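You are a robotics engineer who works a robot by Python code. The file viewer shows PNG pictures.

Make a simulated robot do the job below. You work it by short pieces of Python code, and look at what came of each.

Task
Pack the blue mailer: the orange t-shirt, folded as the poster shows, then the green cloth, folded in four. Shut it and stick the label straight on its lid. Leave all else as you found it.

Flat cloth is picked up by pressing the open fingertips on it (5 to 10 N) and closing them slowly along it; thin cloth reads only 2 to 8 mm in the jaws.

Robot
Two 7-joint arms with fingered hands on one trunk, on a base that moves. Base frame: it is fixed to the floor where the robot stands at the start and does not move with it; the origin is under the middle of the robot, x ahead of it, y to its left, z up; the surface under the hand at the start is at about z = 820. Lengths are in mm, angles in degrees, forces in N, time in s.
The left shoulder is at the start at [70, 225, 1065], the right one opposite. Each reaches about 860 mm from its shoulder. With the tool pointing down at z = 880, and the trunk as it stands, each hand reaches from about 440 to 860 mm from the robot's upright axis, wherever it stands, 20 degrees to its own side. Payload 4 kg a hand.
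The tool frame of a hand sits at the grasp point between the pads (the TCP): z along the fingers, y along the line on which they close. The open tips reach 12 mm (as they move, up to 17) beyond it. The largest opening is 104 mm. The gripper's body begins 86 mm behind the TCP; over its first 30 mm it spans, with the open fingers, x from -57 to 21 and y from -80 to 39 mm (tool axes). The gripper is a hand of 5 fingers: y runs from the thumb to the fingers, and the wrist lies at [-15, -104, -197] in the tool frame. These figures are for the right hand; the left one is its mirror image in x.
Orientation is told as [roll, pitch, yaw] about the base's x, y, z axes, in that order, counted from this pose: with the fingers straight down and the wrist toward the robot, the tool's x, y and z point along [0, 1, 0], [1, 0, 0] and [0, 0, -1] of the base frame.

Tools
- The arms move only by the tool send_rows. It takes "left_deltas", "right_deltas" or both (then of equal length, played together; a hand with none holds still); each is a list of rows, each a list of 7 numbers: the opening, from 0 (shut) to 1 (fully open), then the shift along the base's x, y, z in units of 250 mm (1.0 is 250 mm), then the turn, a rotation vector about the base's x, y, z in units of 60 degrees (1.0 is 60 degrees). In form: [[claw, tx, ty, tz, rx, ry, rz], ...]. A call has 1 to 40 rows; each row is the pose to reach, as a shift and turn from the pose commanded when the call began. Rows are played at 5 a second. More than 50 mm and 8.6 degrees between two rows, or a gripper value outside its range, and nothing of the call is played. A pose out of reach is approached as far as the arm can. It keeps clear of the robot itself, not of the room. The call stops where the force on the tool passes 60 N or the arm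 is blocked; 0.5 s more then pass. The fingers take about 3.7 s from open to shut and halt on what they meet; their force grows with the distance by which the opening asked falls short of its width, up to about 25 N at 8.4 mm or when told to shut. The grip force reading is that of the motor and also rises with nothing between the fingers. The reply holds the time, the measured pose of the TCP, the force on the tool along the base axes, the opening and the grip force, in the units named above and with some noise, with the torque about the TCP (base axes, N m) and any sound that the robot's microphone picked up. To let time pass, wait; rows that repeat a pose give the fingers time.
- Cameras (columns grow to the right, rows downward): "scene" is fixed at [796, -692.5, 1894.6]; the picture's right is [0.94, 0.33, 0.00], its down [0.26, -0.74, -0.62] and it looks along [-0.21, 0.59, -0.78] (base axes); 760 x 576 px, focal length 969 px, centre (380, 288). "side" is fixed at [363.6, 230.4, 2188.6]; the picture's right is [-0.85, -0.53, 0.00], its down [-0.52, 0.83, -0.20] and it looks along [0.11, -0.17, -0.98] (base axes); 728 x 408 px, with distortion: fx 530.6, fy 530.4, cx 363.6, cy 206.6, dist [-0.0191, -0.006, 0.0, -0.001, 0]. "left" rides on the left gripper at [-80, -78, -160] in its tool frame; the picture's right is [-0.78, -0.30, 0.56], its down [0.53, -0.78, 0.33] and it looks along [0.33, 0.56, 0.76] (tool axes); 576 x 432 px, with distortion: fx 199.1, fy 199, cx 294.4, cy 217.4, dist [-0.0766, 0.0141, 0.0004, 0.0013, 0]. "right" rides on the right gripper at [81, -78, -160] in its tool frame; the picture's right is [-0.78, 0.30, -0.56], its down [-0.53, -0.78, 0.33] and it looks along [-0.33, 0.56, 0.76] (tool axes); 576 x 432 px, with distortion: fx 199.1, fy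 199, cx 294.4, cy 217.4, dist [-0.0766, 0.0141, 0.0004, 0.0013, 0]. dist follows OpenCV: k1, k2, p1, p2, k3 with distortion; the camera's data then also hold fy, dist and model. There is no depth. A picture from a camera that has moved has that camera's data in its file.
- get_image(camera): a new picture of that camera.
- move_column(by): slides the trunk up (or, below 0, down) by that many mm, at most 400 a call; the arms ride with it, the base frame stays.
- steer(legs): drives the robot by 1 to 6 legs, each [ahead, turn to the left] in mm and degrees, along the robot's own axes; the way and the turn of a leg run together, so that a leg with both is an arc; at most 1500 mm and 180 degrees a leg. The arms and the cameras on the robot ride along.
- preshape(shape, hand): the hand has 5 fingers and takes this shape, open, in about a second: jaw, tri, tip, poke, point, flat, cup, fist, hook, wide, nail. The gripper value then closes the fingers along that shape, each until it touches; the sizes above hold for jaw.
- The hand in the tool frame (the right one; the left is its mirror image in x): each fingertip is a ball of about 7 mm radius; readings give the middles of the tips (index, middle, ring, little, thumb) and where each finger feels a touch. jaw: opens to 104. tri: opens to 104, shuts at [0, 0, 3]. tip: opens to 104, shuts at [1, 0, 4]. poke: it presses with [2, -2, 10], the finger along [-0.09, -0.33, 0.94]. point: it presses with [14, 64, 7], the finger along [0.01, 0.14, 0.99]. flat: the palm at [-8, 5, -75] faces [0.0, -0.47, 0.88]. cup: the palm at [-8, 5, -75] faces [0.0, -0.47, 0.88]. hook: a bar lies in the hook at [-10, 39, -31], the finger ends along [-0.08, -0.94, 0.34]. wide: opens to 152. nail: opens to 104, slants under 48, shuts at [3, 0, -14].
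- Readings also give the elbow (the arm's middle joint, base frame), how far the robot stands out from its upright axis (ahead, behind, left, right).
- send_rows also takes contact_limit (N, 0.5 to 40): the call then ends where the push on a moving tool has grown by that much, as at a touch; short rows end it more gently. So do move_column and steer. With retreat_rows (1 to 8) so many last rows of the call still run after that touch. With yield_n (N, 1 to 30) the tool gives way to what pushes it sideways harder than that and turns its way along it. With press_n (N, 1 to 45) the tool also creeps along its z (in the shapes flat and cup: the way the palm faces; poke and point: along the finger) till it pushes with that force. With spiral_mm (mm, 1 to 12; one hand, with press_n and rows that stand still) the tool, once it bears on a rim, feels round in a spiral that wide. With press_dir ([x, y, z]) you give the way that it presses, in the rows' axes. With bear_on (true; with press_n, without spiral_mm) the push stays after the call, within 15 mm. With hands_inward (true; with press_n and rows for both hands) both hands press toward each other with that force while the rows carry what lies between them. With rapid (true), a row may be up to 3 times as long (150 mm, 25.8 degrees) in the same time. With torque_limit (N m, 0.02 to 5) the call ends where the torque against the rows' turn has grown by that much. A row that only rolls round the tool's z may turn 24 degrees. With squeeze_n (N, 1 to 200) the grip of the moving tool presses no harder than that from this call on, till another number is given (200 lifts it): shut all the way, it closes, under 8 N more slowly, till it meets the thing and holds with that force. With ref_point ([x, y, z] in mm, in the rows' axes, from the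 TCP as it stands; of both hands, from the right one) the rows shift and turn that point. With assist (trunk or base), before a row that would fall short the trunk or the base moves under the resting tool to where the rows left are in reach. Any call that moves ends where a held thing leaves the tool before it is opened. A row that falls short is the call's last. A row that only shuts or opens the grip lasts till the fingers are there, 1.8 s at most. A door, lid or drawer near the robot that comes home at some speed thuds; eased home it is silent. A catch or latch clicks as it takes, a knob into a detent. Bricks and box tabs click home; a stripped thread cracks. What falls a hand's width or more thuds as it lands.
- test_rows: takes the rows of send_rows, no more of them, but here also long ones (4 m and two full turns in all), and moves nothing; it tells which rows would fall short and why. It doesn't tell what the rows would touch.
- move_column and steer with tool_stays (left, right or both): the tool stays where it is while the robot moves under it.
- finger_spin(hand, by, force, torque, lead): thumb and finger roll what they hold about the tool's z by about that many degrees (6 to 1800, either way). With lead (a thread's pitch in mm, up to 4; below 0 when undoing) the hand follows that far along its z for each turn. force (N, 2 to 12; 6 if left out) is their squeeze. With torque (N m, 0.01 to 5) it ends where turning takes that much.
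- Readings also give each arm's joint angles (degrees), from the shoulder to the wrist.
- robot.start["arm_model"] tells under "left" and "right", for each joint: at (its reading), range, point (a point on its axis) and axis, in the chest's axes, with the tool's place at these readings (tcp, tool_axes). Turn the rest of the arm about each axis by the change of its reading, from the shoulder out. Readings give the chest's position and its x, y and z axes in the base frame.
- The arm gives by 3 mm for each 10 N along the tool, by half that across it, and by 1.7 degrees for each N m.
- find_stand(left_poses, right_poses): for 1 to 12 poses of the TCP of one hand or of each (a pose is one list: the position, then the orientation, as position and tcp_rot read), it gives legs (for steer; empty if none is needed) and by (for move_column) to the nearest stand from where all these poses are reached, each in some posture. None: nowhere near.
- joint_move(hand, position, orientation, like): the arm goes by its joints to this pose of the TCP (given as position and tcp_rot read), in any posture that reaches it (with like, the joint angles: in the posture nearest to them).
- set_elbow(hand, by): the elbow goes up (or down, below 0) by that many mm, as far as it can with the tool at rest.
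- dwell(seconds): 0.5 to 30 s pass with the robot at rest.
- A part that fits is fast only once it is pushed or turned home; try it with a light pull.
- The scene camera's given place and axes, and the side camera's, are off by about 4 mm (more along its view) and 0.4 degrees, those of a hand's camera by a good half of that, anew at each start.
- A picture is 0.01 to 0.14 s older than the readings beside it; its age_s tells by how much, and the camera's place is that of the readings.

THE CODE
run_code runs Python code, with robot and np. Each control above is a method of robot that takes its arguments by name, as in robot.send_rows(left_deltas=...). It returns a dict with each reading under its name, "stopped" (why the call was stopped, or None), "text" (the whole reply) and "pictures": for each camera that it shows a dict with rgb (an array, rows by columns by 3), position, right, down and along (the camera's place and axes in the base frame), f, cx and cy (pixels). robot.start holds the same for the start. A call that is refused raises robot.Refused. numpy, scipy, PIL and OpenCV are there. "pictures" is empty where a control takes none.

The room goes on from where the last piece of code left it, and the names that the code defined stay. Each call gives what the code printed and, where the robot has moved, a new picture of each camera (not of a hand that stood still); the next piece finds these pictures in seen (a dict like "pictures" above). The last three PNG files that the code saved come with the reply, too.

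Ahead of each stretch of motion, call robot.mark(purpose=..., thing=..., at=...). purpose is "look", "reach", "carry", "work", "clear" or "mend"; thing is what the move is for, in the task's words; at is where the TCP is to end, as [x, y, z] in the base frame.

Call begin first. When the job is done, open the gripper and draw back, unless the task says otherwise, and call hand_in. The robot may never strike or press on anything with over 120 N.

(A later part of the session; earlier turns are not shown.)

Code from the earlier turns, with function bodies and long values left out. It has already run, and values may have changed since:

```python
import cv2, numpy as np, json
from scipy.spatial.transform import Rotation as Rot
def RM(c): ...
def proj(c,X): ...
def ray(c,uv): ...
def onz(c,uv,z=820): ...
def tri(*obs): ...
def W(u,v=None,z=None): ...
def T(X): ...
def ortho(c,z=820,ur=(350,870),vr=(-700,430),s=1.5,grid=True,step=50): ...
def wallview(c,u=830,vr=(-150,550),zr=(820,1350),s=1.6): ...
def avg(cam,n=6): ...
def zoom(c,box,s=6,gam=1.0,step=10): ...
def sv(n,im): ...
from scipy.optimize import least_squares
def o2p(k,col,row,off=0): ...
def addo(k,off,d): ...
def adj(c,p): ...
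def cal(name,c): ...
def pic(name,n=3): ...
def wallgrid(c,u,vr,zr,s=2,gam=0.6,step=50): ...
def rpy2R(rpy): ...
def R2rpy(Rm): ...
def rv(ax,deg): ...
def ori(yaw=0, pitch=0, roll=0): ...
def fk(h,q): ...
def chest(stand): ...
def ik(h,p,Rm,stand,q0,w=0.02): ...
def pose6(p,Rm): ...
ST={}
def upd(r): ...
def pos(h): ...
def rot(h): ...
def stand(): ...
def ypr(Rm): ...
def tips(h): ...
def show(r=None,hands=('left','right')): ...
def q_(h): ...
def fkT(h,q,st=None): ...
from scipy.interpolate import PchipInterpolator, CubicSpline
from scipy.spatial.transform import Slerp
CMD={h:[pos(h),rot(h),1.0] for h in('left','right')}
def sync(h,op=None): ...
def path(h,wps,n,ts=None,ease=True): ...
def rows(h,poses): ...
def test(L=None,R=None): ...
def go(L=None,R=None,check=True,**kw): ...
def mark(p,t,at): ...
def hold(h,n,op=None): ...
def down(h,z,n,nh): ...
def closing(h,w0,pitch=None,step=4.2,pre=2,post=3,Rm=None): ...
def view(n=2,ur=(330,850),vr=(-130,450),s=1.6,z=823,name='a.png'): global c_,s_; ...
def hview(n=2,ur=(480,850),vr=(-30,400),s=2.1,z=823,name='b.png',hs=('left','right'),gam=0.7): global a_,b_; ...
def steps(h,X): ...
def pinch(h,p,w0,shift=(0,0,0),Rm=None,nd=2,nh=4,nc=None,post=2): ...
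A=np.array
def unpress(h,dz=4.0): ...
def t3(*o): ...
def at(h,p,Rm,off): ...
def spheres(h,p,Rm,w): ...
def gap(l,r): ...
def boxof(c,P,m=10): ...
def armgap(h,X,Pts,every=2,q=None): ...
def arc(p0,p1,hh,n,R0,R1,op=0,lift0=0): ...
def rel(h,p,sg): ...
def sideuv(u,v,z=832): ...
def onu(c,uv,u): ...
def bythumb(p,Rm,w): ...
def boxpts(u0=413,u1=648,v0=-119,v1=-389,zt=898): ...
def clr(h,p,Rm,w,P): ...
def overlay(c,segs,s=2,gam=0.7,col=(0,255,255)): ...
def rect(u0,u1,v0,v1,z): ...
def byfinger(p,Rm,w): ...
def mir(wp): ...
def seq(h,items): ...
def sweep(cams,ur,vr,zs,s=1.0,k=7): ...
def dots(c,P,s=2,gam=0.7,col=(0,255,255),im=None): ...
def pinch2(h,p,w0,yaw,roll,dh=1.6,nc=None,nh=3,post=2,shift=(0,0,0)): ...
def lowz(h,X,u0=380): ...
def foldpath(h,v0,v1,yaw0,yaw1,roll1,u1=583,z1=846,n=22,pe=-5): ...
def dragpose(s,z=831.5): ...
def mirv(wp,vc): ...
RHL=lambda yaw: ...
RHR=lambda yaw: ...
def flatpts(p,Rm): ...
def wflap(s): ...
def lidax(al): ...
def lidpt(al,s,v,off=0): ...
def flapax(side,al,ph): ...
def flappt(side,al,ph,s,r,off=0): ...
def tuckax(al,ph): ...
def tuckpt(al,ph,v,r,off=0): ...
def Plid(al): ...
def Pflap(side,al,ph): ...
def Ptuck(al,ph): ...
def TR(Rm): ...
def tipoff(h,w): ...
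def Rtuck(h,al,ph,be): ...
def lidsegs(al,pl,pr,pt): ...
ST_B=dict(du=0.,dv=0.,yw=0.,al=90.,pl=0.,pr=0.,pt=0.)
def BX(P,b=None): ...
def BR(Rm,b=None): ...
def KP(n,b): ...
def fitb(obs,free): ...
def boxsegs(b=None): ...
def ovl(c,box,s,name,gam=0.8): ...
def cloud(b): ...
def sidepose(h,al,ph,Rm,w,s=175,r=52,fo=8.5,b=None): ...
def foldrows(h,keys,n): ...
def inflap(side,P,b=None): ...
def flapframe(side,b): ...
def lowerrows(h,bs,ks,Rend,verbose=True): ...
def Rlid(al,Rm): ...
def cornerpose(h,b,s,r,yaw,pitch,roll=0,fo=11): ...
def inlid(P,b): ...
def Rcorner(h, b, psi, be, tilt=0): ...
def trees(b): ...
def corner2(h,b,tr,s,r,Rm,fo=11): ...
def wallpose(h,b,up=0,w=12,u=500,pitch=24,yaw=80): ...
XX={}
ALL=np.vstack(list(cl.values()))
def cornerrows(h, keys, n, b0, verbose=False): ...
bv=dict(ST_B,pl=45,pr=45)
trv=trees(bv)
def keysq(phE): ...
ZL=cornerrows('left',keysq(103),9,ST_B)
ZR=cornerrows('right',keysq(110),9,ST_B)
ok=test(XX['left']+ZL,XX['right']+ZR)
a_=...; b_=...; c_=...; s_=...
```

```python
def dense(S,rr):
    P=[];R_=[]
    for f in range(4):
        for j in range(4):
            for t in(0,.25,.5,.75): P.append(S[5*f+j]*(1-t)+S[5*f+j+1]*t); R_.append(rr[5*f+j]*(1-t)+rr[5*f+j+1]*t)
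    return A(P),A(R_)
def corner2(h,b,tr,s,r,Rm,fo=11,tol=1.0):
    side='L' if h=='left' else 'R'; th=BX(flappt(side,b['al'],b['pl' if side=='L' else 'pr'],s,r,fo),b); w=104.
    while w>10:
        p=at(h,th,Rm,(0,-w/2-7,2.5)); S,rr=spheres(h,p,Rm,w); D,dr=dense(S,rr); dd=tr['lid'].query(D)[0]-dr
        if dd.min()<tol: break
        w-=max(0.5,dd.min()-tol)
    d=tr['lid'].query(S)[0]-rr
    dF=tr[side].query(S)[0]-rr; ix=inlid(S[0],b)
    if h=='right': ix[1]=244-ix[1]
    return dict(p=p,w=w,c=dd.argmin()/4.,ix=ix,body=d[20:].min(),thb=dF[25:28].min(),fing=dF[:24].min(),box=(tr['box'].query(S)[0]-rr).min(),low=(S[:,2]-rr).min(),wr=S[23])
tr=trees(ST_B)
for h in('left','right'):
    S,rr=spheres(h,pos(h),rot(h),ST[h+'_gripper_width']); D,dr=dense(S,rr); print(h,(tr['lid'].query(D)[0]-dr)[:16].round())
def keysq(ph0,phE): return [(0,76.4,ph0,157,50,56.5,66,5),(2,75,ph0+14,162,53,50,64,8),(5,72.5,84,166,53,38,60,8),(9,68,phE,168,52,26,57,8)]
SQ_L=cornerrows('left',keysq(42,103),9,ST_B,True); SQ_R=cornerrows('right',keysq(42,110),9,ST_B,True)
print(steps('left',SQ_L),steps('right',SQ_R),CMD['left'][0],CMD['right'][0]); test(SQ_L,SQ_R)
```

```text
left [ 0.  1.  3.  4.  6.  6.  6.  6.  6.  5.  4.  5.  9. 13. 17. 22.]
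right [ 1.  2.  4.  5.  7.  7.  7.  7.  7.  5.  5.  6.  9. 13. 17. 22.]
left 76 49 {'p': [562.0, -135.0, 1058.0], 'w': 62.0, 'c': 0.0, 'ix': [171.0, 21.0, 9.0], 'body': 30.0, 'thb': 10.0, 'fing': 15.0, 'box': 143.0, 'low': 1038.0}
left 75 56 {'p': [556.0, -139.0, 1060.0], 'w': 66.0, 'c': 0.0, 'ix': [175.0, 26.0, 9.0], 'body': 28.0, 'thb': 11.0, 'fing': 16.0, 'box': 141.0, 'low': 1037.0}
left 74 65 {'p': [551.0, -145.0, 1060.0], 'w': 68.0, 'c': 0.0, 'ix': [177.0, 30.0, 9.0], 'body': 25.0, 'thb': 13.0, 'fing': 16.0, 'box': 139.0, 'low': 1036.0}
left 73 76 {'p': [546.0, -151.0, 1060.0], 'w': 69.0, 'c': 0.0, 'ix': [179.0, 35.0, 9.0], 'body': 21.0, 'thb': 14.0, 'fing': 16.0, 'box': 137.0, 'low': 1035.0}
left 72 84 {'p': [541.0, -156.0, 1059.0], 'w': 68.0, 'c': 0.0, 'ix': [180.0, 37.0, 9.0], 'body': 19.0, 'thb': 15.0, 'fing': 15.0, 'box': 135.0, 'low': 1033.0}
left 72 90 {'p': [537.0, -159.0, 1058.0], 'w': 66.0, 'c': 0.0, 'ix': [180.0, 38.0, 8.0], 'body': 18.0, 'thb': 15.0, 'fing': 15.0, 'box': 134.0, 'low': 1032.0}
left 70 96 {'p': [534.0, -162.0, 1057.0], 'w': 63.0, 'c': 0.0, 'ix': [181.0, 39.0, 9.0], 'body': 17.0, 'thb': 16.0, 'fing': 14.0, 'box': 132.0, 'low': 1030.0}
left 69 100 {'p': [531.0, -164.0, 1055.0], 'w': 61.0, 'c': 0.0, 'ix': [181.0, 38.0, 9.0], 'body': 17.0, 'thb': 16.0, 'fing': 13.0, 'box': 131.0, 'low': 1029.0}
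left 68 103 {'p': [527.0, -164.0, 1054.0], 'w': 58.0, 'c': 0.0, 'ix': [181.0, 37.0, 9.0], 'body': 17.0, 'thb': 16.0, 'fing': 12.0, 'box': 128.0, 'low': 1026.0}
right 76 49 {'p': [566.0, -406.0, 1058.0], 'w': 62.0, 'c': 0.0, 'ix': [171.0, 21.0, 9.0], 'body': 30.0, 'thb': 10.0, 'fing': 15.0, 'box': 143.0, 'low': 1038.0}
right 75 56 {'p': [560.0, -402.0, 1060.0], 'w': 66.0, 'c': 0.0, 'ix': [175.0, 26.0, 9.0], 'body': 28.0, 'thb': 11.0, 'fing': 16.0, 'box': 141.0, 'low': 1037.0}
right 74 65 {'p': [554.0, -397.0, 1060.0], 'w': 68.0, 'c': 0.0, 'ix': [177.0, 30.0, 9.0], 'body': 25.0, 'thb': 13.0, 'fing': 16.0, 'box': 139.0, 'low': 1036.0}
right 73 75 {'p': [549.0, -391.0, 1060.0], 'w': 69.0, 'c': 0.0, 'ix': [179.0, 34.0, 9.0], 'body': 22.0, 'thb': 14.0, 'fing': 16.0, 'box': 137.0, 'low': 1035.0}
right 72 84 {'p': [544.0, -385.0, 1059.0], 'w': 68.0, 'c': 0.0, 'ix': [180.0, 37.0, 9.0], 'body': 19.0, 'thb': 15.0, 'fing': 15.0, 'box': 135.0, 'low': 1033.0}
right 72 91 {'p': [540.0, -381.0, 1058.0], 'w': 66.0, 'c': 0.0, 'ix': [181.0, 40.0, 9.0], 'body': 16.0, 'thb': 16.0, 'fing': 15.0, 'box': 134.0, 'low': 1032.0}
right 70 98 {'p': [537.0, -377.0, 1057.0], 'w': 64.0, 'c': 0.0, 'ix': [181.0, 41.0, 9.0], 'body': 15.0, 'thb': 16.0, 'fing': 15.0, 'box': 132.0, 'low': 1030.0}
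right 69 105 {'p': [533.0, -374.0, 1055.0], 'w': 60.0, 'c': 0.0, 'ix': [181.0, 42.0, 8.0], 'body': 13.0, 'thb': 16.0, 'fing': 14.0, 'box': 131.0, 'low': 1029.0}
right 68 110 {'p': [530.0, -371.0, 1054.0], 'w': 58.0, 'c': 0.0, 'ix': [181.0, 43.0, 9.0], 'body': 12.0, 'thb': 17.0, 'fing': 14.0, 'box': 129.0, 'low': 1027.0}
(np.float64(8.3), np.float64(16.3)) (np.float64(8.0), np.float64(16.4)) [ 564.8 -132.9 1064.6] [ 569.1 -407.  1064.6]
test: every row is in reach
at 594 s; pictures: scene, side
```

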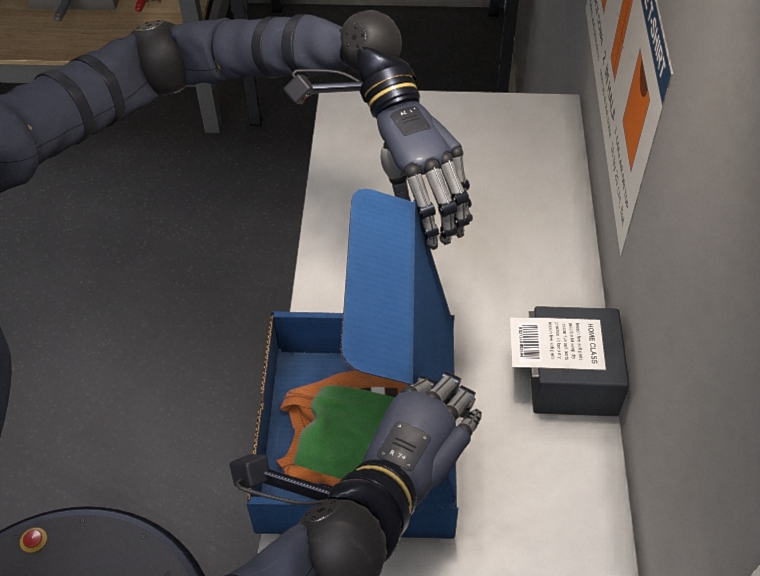

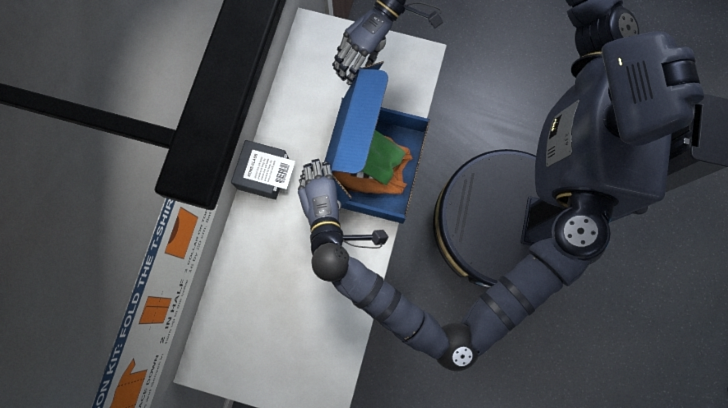

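```python
for h in('left','right'):
    s=least_squares(lambda x:Rot.from_matrix(Rcorner(h,ST_B,*x)@CMD[h][1].T).as_rotvec(),[55,66,15]); print(h,s.x.round(1))
def dense(S,rr):
    P=[];R_=[]
    for f in range(4):
        for j in range(4):
            for t in(0,.25,.5,.75): P.append(S[5*f+j]*(1-t)+S[5*f+j+1]*t); R_.append(rr[5*f+j]*(1-t)+rr[5*f+j+1]*t+np.interp(j+t,[0,1.5,2.2,4],[0,1,3,3]))
    return A(P),A(R_)
def corner3(h,b,tr,s,r,be,tl,w=64.5,fo=11,tol=1.0):
    side='L' if h=='left' else 'R'; th=BX(flappt(side,b['al'],b['pl' if side=='L' else 'pr'],s,r,fo),b); psi=10.
    while psi<75:
        Rm=Rcorner(h,b,psi,be,tl); p=at(h,th,Rm,(0,-w/2-7,2.5)); S,rr=spheres(h,p,Rm,w); D,dr=dense(S,rr); dd=tr['lid'].query(D)[0]-dr
        if dd.min()<tol: break
        psi+=max(0.2,(dd.min()-tol)*0.5)
    d=tr['lid'].query(S)[0]-rr; dF=tr[side].query(S)[0]-rr; ix=inlid(S[0],b)
    if h=='right': ix[1]=244-ix[1]
    return Rm,dict(p=p,psi=psi,c=dd.argmin()/4.,ix=ix,body=d[20:].min(),thb=dF[25:28].min(),fing=dF[:24].min(),box=(tr['box'].query(S)[0]-rr).min(),low=(S[:,2]-rr).min())
def rows3(h,keys,n,b0,verbose=False,w=64.5):
    K=A(keys,float); out=[]
    for t in np.linspace(0,K[-1,0],n+1)[1:]:
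        al,ph,s,r,be,tl,du=[float(PchipInterpolator(K[:,0],K[:,i])(t)) for i in range(1,8)]
        b=dict(b0,al=al,pl=ph,pr=ph,du=b0['du']+du); Rm,o=corner3(h,b,trees(b),s,r,be,tl,w); out.append((o['p'],Rm,CMD[h][2]))
        if verbose: print(h[0],round(al),round(ph),{k:(np.round(v,1 if k=='c' else 0).tolist()) for k,v in o.items()})
    return out
def keysq(phE): return [(0,76.4,42,156,50,62,21,0),(2,75.5,55,163,52,59,18,0),(5,73,82,170,52,55,14,0),(9,68,phE,171,52,52,10,0)]
SQ_L=rows3('left',keysq(103),9,ST_B,True); SQ_R=rows3('right',keysq(110),9,ST_B,True)
print(steps('left',SQ_L),steps('right',SQ_R)); test(SQ_L,SQ_R)
```

```text
left [57.6 75.1 20.7]
right [58.  75.1 20.8]
l 76 48 {'p': [561.0, -134.0, 1067.0], 'psi': 53.0, 'c': 0.0, 'ix': [188.0, 19.0, 9.0], 'body': 44.0, 'thb': 12.0, 'fing': 13.0, 'box': 143.0, 'low': 1038.0}
l 76 55 {'p': [557.0, -136.0, 1068.0], 'psi': 48.0, 'c': 0.0, 'ix': [190.0, 20.0, 9.0], 'body': 43.0, 'thb': 12.0, 'fing': 14.0, 'box': 143.0, 'low': 1039.0}
l 75 64 {'p': [551.0, -140.0, 1068.0], 'psi': 43.0, 'c': 0.0, 'ix': [191.0, 22.0, 9.0], 'body': 41.0, 'thb': 13.0, 'fing': 16.0, 'box': 143.0, 'low': 1040.0}
l 74 74 {'p': [546.0, -146.0, 1068.0], 'psi': 38.0, 'c': 0.0, 'ix': [192.0, 26.0, 9.0], 'body': 37.0, 'thb': 15.0, 'fing': 17.0, 'box': 142.0, 'low': 1040.0}
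l 73 82 {'p': [541.0, -151.0, 1067.0], 'psi': 35.0, 'c': 0.0, 'ix': [192.0, 30.0, 9.0], 'body': 33.0, 'thb': 16.0, 'fing': 19.0, 'box': 141.0, 'low': 1039.0}
l 72 88 {'p': [537.0, -156.0, 1065.0], 'psi': 33.0, 'c': 0.0, 'ix': [191.0, 34.0, 9.0], 'body': 29.0, 'thb': 16.0, 'fing': 18.0, 'box': 139.0, 'low': 1037.0}
l 71 94 {'p': [534.0, -161.0, 1063.0], 'psi': 33.0, 'c': 0.0, 'ix': [190.0, 38.0, 9.0], 'body': 24.0, 'thb': 17.0, 'fing': 17.0, 'box': 137.0, 'low': 1034.0}
l 69 99 {'p': [530.0, -166.0, 1061.0], 'psi': 33.0, 'c': 0.0, 'ix': [189.0, 43.0, 9.0], 'body': 19.0, 'thb': 17.0, 'fing': 17.0, 'box': 134.0, 'low': 1032.0}
l 68 103 {'p': [526.0, -170.0, 1058.0], 'psi': 33.0, 'c': 0.0, 'ix': [188.0, 47.0, 8.0], 'body': 15.0, 'thb': 18.0, 'fing': 18.0, 'box': 131.0, 'low': 1029.0}
r 76 48 {'p': [565.0, -407.0, 1067.0], 'psi': 53.0, 'c': 0.0, 'ix': [188.0, 19.0, 9.0], 'body': 44.0, 'thb': 12.0, 'fing': 13.0, 'box': 143.0, 'low': 1038.0}
r 76 55 {'p': [560.0, -405.0, 1068.0], 'psi': 48.0, 'c': 0.0, 'ix': [190.0, 20.0, 9.0], 'body': 43.0, 'thb': 12.0, 'fing': 14.0, 'box': 143.0, 'low': 1039.0}
r 75 64 {'p': [554.0, -401.0, 1068.0], 'psi': 44.0, 'c': 0.0, 'ix': [191.0, 22.0, 9.0], 'body': 41.0, 'thb': 13.0, 'fing': 16.0, 'box': 143.0, 'low': 1040.0}
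r 74 73 {'p': [549.0, -396.0, 1068.0], 'psi': 39.0, 'c': 0.0, 'ix': [192.0, 25.0, 9.0], 'body': 37.0, 'thb': 15.0, 'fing': 17.0, 'box': 142.0, 'low': 1040.0}
r 73 82 {'p': [544.0, -390.0, 1067.0], 'psi': 35.0, 'c': 0.0, 'ix': [192.0, 30.0, 9.0], 'body': 33.0, 'thb': 16.0, 'fing': 19.0, 'box': 141.0, 'low': 1039.0}
r 72 90 {'p': [540.0, -385.0, 1065.0], 'psi': 33.0, 'c': 0.0, 'ix': [191.0, 34.0, 9.0], 'body': 28.0, 'thb': 17.0, 'fing': 18.0, 'box': 139.0, 'low': 1037.0}
r 71 97 {'p': [536.0, -379.0, 1063.0], 'psi': 32.0, 'c': 0.0, 'ix': [190.0, 40.0, 9.0], 'body': 22.0, 'thb': 17.0, 'fing': 17.0, 'box': 136.0, 'low': 1034.0}
r 69 104 {'p': [532.0, -372.0, 1061.0], 'psi': 33.0, 'c': 0.0, 'ix': [189.0, 47.0, 9.0], 'body': 15.0, 'thb': 18.0, 'fing': 18.0, 'box': 134.0, 'low': 1032.0}
r 68 110 {'p': [529.0, -366.0, 1058.0], 'psi': 33.0, 'c': 0.0, 'ix': [188.0, 54.0, 9.0], 'body': 9.0, 'thb': 18.0, 'fing': 12.0, 'box': 132.0, 'low': 1029.0}
(np.float64(7.7), np.float64(13.5)) (np.float64(8.1), np.float64(13.4))
test: every row is in reach
at 594 s; pictures: scene, side
```

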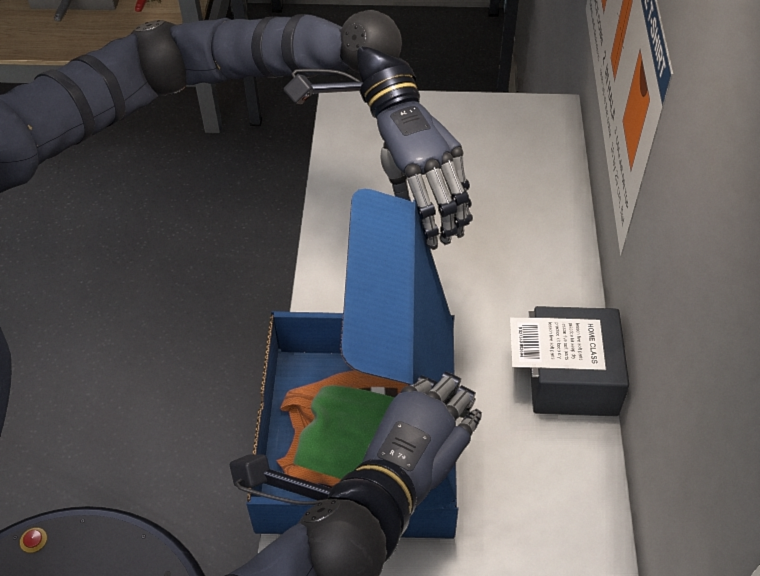

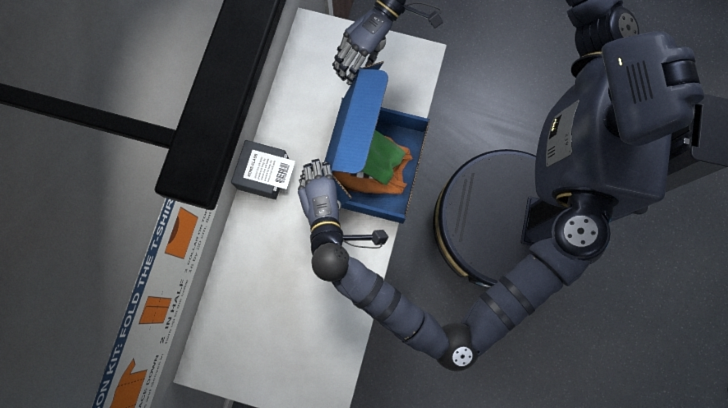

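```python
def keysq(phE): return [(0,76.4,42,156,50,75,21,0),(2,75.5,54,164,52,69,19,0),(6,73,83,170,52,57,14,0),(10,68,phE,171,52,49,10,0)]
SQ_L=rows3('left',keysq(103),10,ST_B); SQ_R=rows3('right',keysq(109),10,ST_B)
print(steps('left',SQ_L),steps('right',SQ_R))
mark('work','mailer side flaps',SQ_R[-1][0])
r=go(L=SQ_L,R=SQ_R)
c_=pic('scene',2);s_=pic('side',2);a_=pic('right',2);b_=pic('left',2)
ST_B.update(al=68,pl=103,pr=109)
ovl(c_,(220,100,600,570),3,'a.png'); ovl(a_,(0,40,400,432),4,'b.png',0.6); ovl(b_,(200,40,576,432),4,'c.png',0.6)
```

```text
(np.float64(6.4), np.float64(4.4)) (np.float64(8.0), np.float64(4.7))
test: every row is in reach
t 596.6 stopped: None
  > left_touch: [-, -, -, -, [-1.1, -36.8, 6.5]]
  > right_touch: [-, -, -, -, [2.2, -34.8, 6.5]]
  > left joints allow a turn about the tool's z of: [340.0, 0.0]
  > right joints allow a turn about the tool's z of: [190.0, -350.0]
stand [ -20.7 -374.4    2.9 1146.1]
left [ 526.5 -169.5 1057.9] ypr [-36.5  27.9 -27.9] F [-0.2  2.4  0.9] w 65.3 g 0.1 elbow [ 178.  147. 1088.] q [ 66.  63. -56.  99. -56.  45. 162.]
right [ 529.  -368.4 1058.4] ypr [38.7 27.7 27. ] F [ 0.4 -4.1  0.4] w 62.2 g 0.1 elbow [ 295. -800. 1258.] q [ 119.   44. -125.  110.  -13.    2.  143.]
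Traceback (most recent call last):
  File "code224", line 8, in <module>
    ovl(c_,(220,100,600,570),3,'a.png'); ovl(a_,(0,40,400,432),4,'b.png',0.6); ovl(b_,(200,40,576,432),4,'c.png',0.6)
    ~~~^^^^^^^^^^^^^^^^^^^^^^^^^^^^^^^^
  File "code204", line 26, in ovl
    im=overlay(c,boxsegs(),s,gam); x0,y0,x1,y1=box; sv(name,im[y0*s:y1*s,x0*s:x1*s])
  File "code128", line 7, in overlay
    P=np.linspace(p,q,25); uv=proj(c,W(P))
                              ~~~~^^^^^^^^
  File "code2", line 13, in proj
    k1,k2,p1,p2,k3=D(c); r2=x*x+y*y
                   ~^^^
TypeError: 'numpy.ndarray' object is not callable
at 597 s; pictures: scene, right, left, side
```

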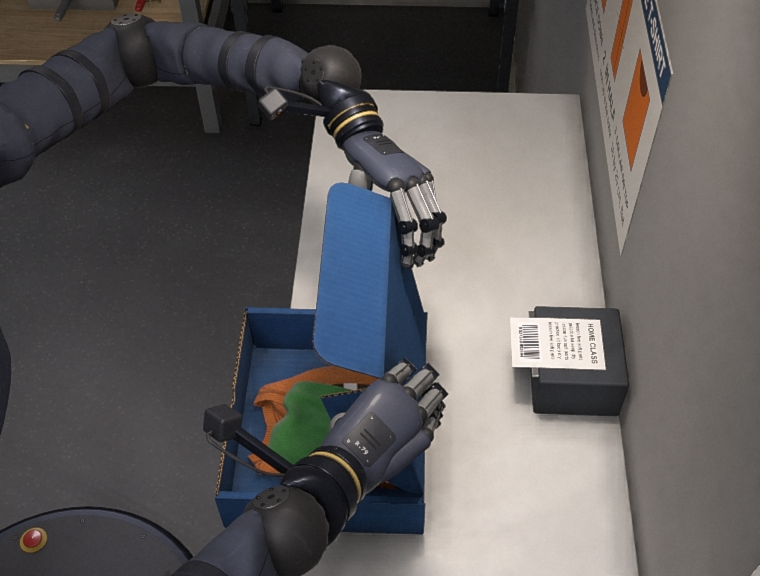

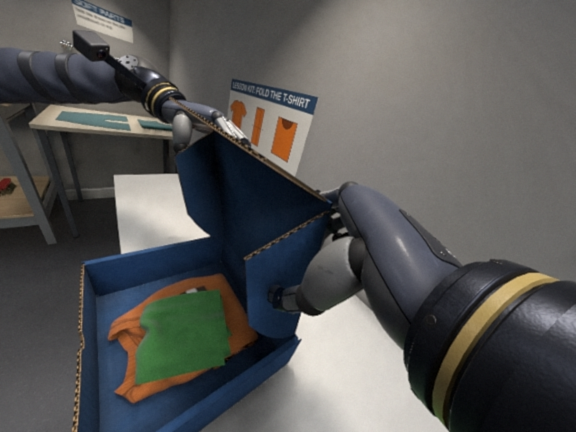

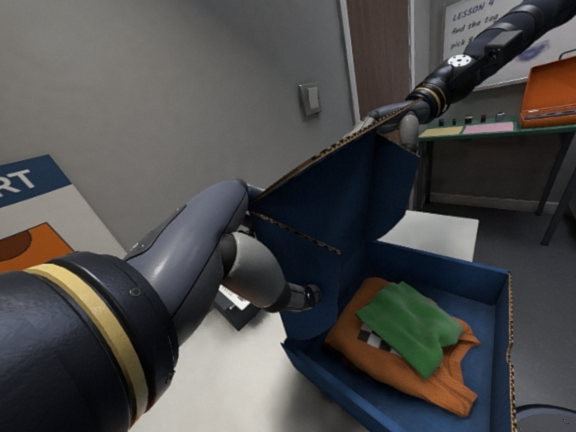

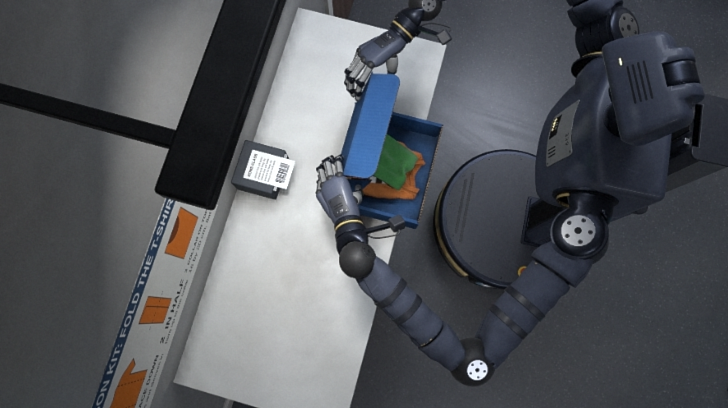

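```python
import linecache
def D(c):
    return np.array(c.get('dist',np.zeros(5)),float)
ST_B.update(du=-68,al=76)
fitb([(c_,'FL',(246,308)),(c_,'FR',(216,497)),(c_,'FRb',(226,528)),(c_,'RRb',(424,533)),(c_,'RL',(427,312)),(c_,'LL',(392,198)),
      (s_,'FR',(442,124)),(s_,'FL',(416,227)),
      (a_,'FL',(84,261)),(a_,'fR',(244,259)),(a_,'fL',(177,154)),(a_,'RR',(300,340)),(b_,'fL',(341,253)),(b_,'FR',(510,271)),(b_,'fR',(420,157)),(b_,'RL',(282,344))],['du','dv','yw','al','pl','pr'])
ovl(c_,(200,100,600,570),3,'a.png'); ovl(a_,(0,40,400,432),4,'b.png',0.6); ovl(b_,(200,40,576,432),4,'c.png',0.6)
for h in('left','right'):
    print(h,'tips',inlid(tips(h),ST_B).round(), 'thumb in flap',inflap(h[0].upper(),tips(h))[4])
```

```text
{'du': -69.8, 'dv': -12.3, 'yw': 0.3, 'al': 78.4, 'pl': 109.8, 'pr': 99.6, 'pt': 54.0}
[('FL', (-0.0, -1.2)), ('FR', (-1.0, 0.2)), ('FRb', (-1.5, -0.8)), ('RRb', (-1.3, 1.2)), ('RL', (0.3, -0.3)), ('LL', (-1.3, -2.7)), ('FR', (0.4, 0.3)), ('FL', (1.3, -3.0)), ('FL', (-1.1, 1.5)), ('fR', (0.8, 0.7)), ('fL', (-0.6, 4.2)), ('RR', (1.6, 0.8)), ('fL', (-1.8, 0.1)), ('FR', (-0.7, 0.8)), ('fR', (-1.9, 2.3)), ('RL', (-1.7, -0.1))]
left tips [[178.  53.   9.]
 [169.  42.  19.]
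 [163.  29.  30.]
 [164.  16.  40.]
 [151.   6. -50.]] thumb in flap [150.7  49.2  11.8]
right tips [[179. 197.   9.]
 [169. 207.  20.]
 [163. 218.  31.]
 [166. 233.  42.]
 [152. 244. -47.]] thumb in flap [151.5  46.9   7.4]
at 597 s; pictures: a.png, b.png, c.png
```

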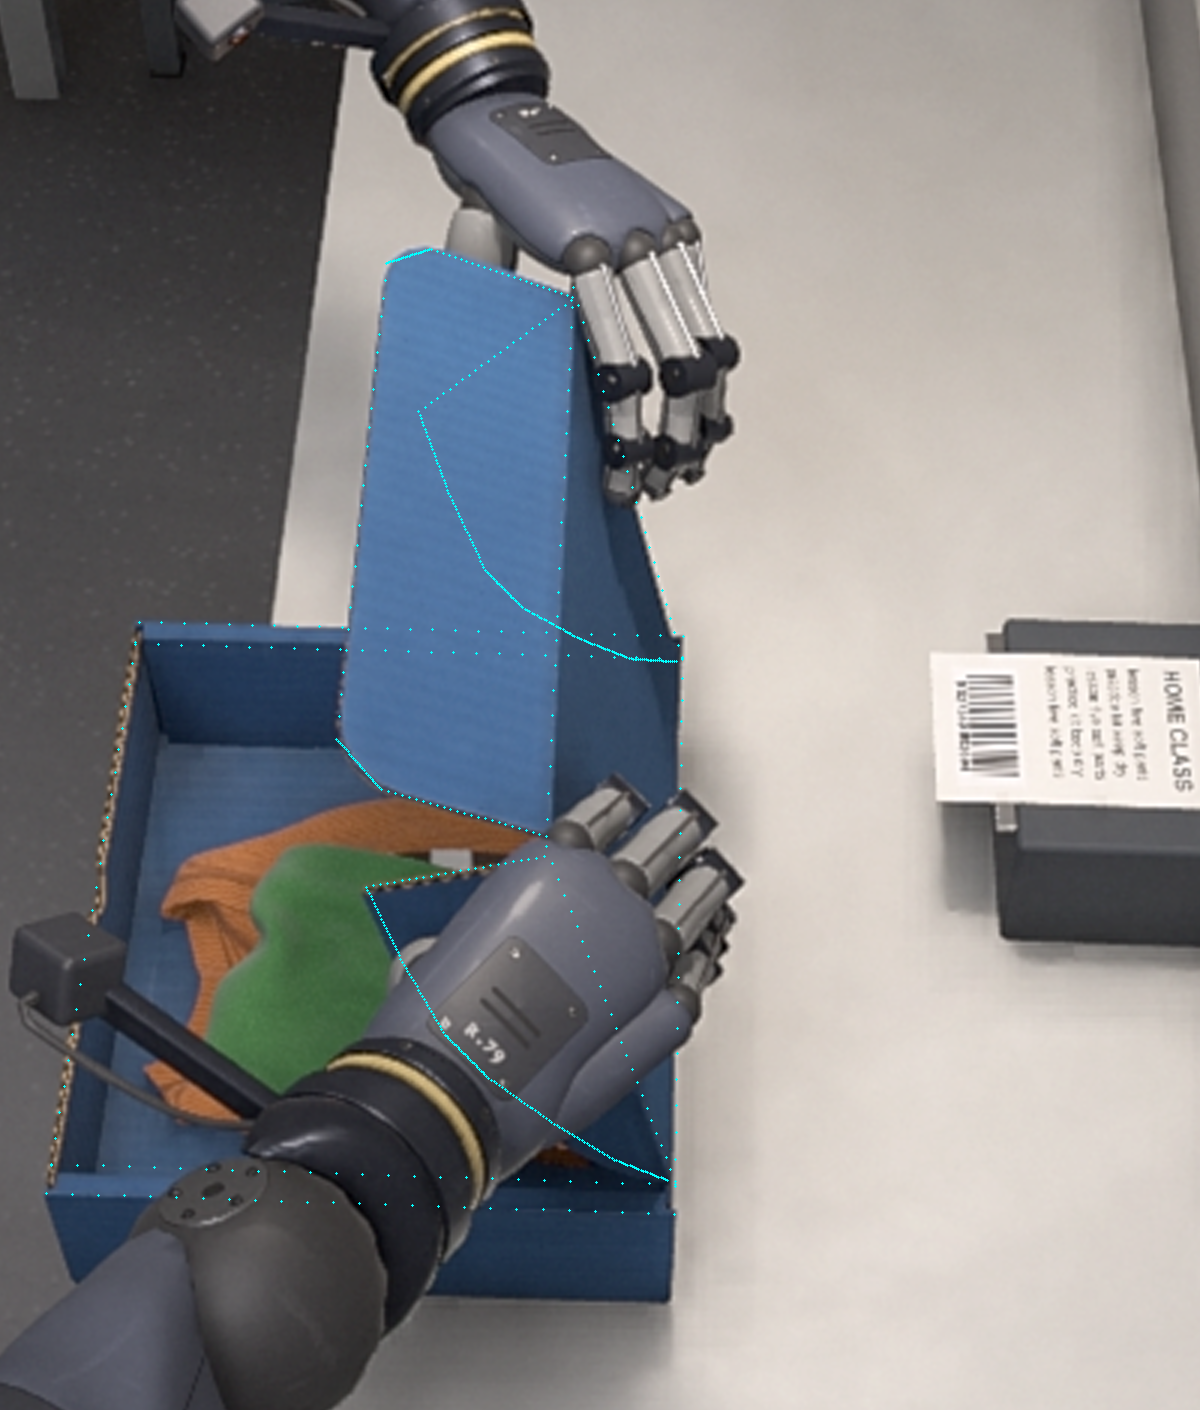

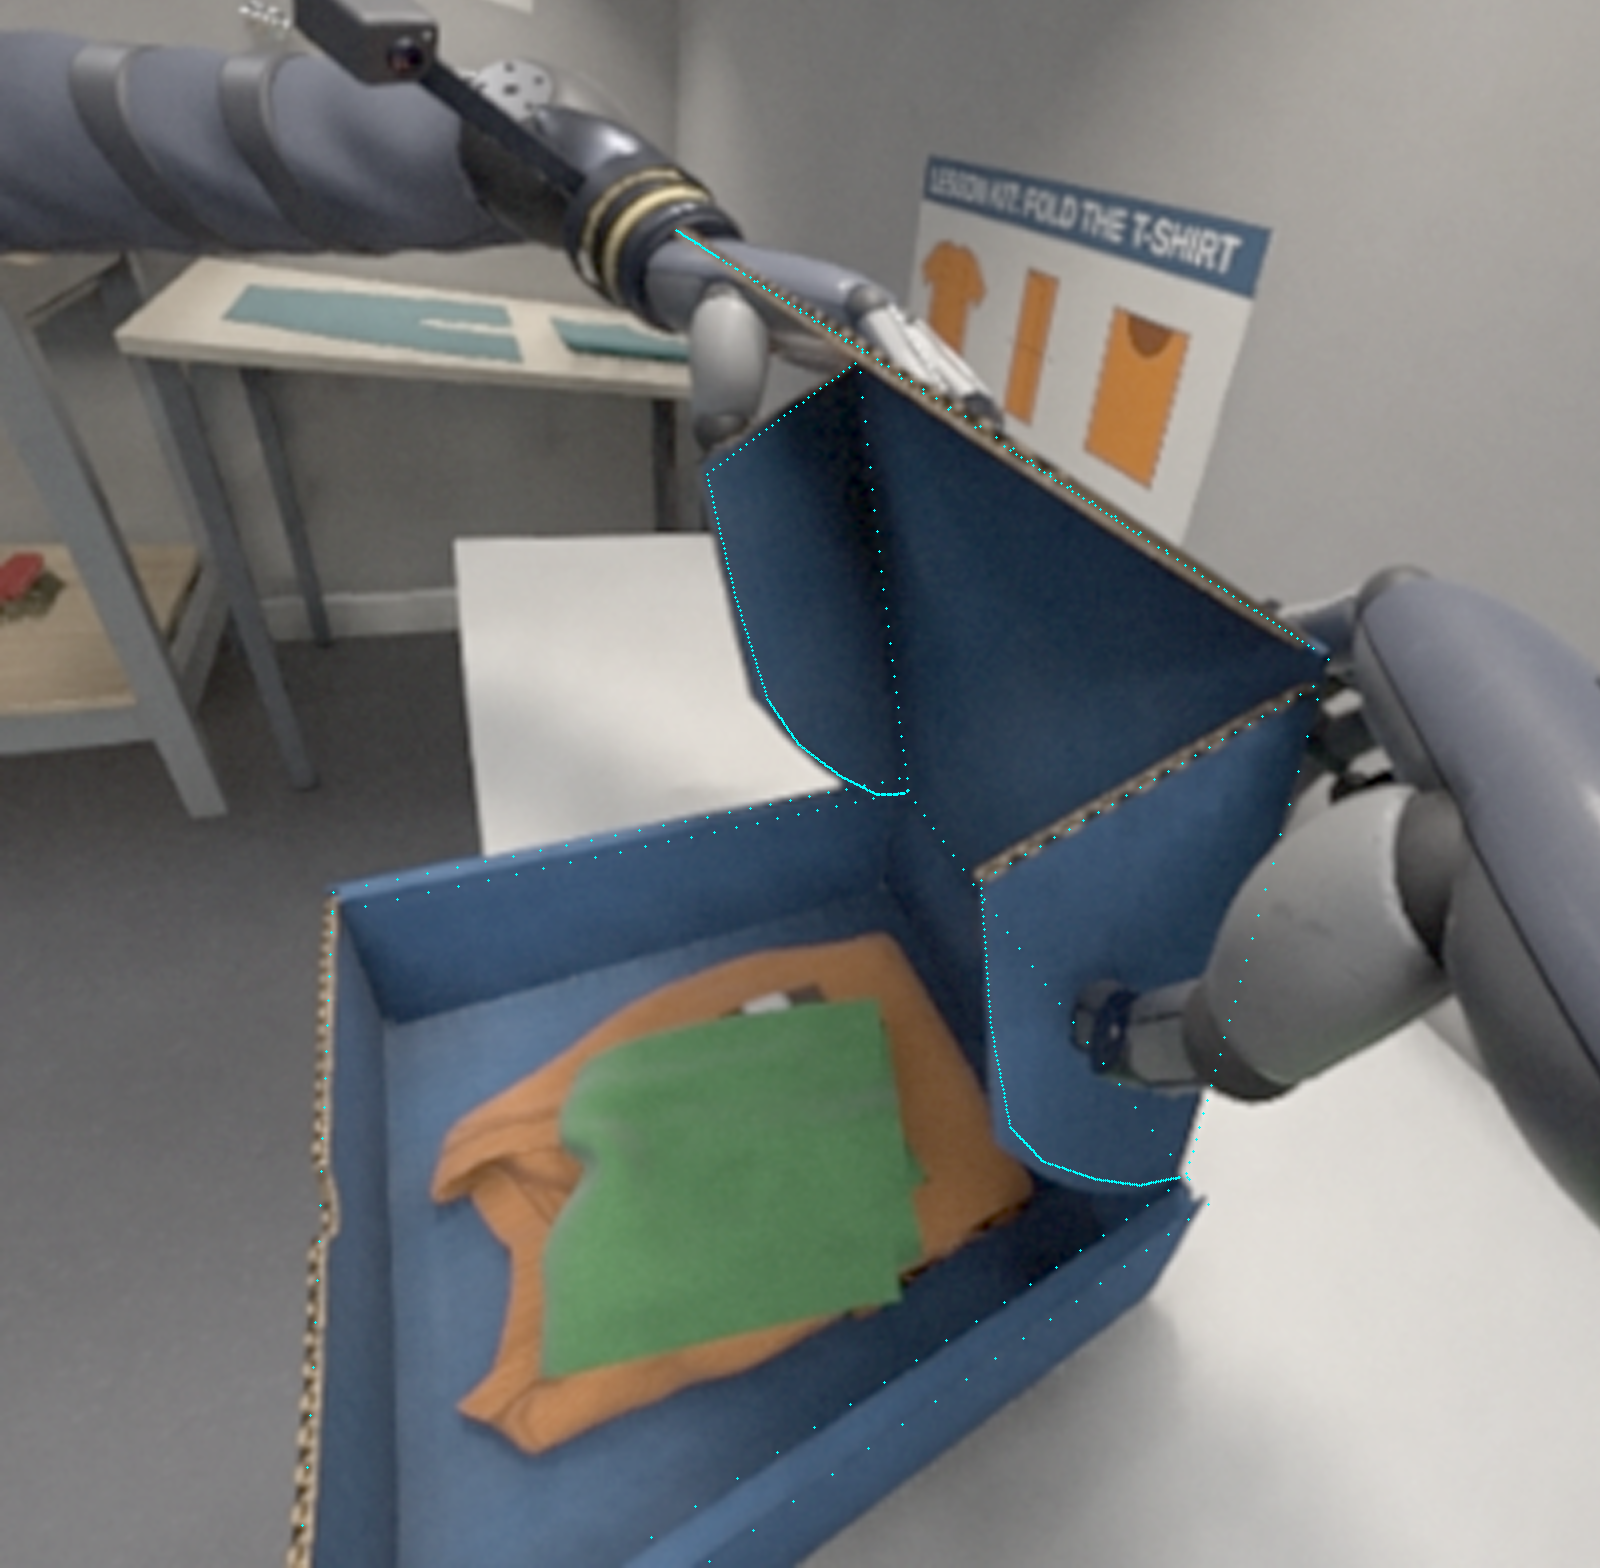

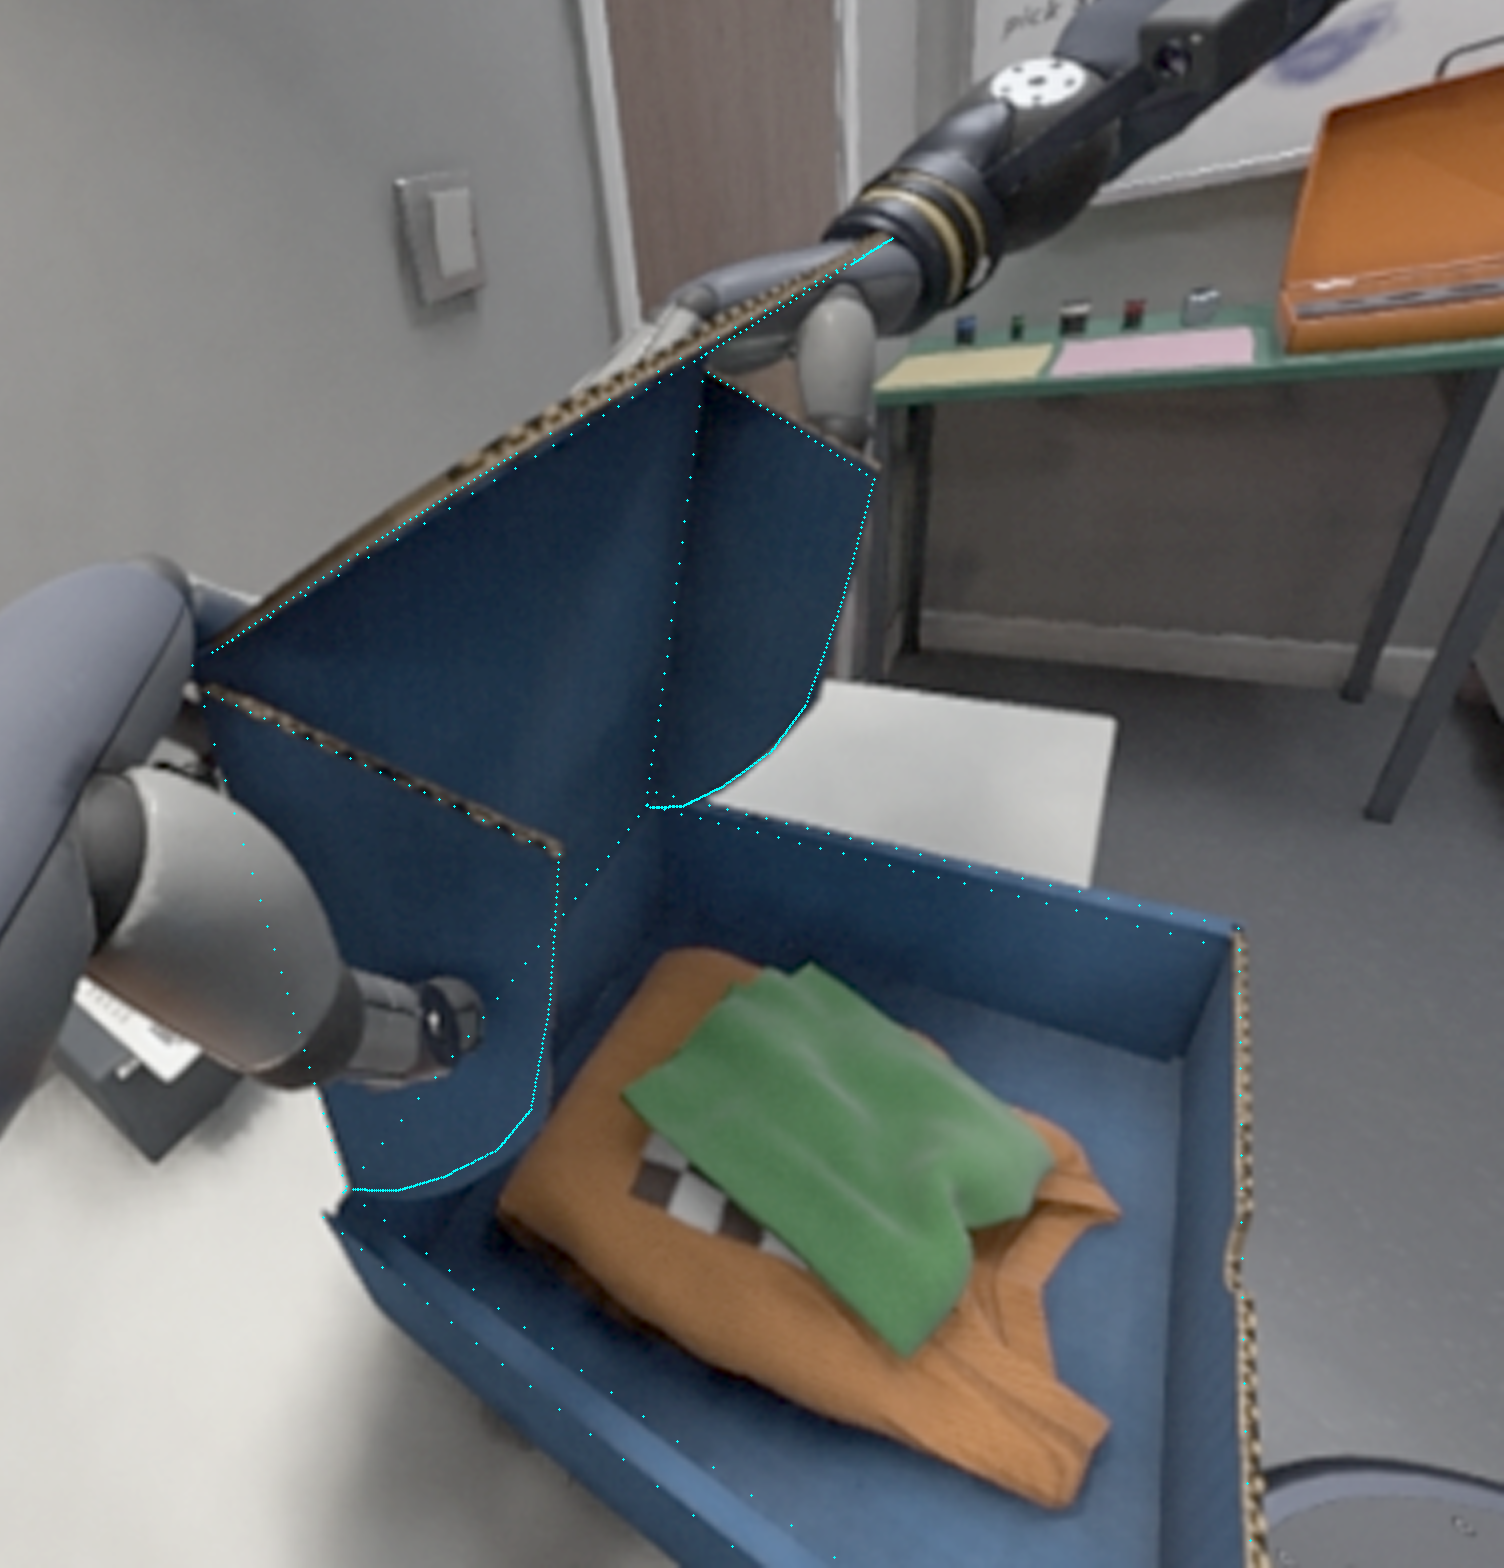

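```python
for h,k in(('left','LL'),('right','LR')):
    M=TR(rot(h)); print(h,'corner in tool',(M.T@(KP(k,ST_B)-pos(h))).round(1),'axes x,y,z',M.T.round(2).tolist())
    print('  tips tool',((tips(h)-pos(h))@M).round(1).tolist())
    v=-137 if h=='left' else -372
    print('  tuck edge',[(M.T@(BX(tuckpt(ST_B['al'],54,v,r_))-pos(h))).round().tolist() for r_ in(0,20,40,56)])
    print('  crease',[(M.T@(BX(lidpt(ST_B['al'],230,v+(-1 if h=='left' else 1)*d_))-pos(h))).round().tolist() for d_ in(10,30)])
    print('  torque',ST[h+'_ft_torque'],T(ST[h+'_contact_force']))
sv('a.png',zoom(a_,(280,160,400,280),10,0.5,10)); sv('b.png',zoom(c_,(330,150,460,290),10,0.7,10))
```

```text
left corner in tool [ -9.3  21.  -67.5] axes x,y,z [[0.7, 0.58, -0.41], [0.71, -0.53, 0.47], [0.05, -0.62, -0.78]]
  tips tool [[-6.0, 39.3, 4.6], [11.2, 39.0, 4.0], [28.4, 38.9, -0.5], [42.1, 40.4, -11.0], [0.3, -40.7, 2.8]]
  tuck edge [[-12.0, 24.0, -64.0], [-28.0, 15.0, -72.0], [-45.0, 6.0, -79.0], [-58.0, -2.0, -85.0]]
  crease [[-18.0, 29.0, -58.0], [-29.0, 40.0, -46.0]]
  torque [0.1, 0.12, -0.1] [-0.2  2.4  0.9]
right corner in tool [ 12.9  22.3 -63.8] axes x,y,z [[-0.72, 0.56, 0.4], [0.69, 0.55, 0.46], [0.04, 0.61, -0.79]]
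  tips tool [[6.4, 39.2, 3.8], [-11.5, 38.6, 3.9], [-27.6, 39.1, 0.6], [-41.2, 40.4, -12.4], [0.5, -38.9, 3.3]]
  tuck edge [[15.0, 24.0, -61.0], [32.0, 16.0, -69.0], [48.0, 7.0, -76.0], [61.0, -0.0, -82.0]]
  crease [[21.0, 30.0, -55.0], [32.0, 41.0, -43.0]]
  torque [0.15, 0.21, 0.26] [ 0.4 -4.1  0.4]
at 597 s; pictures: a.png, b.png
```

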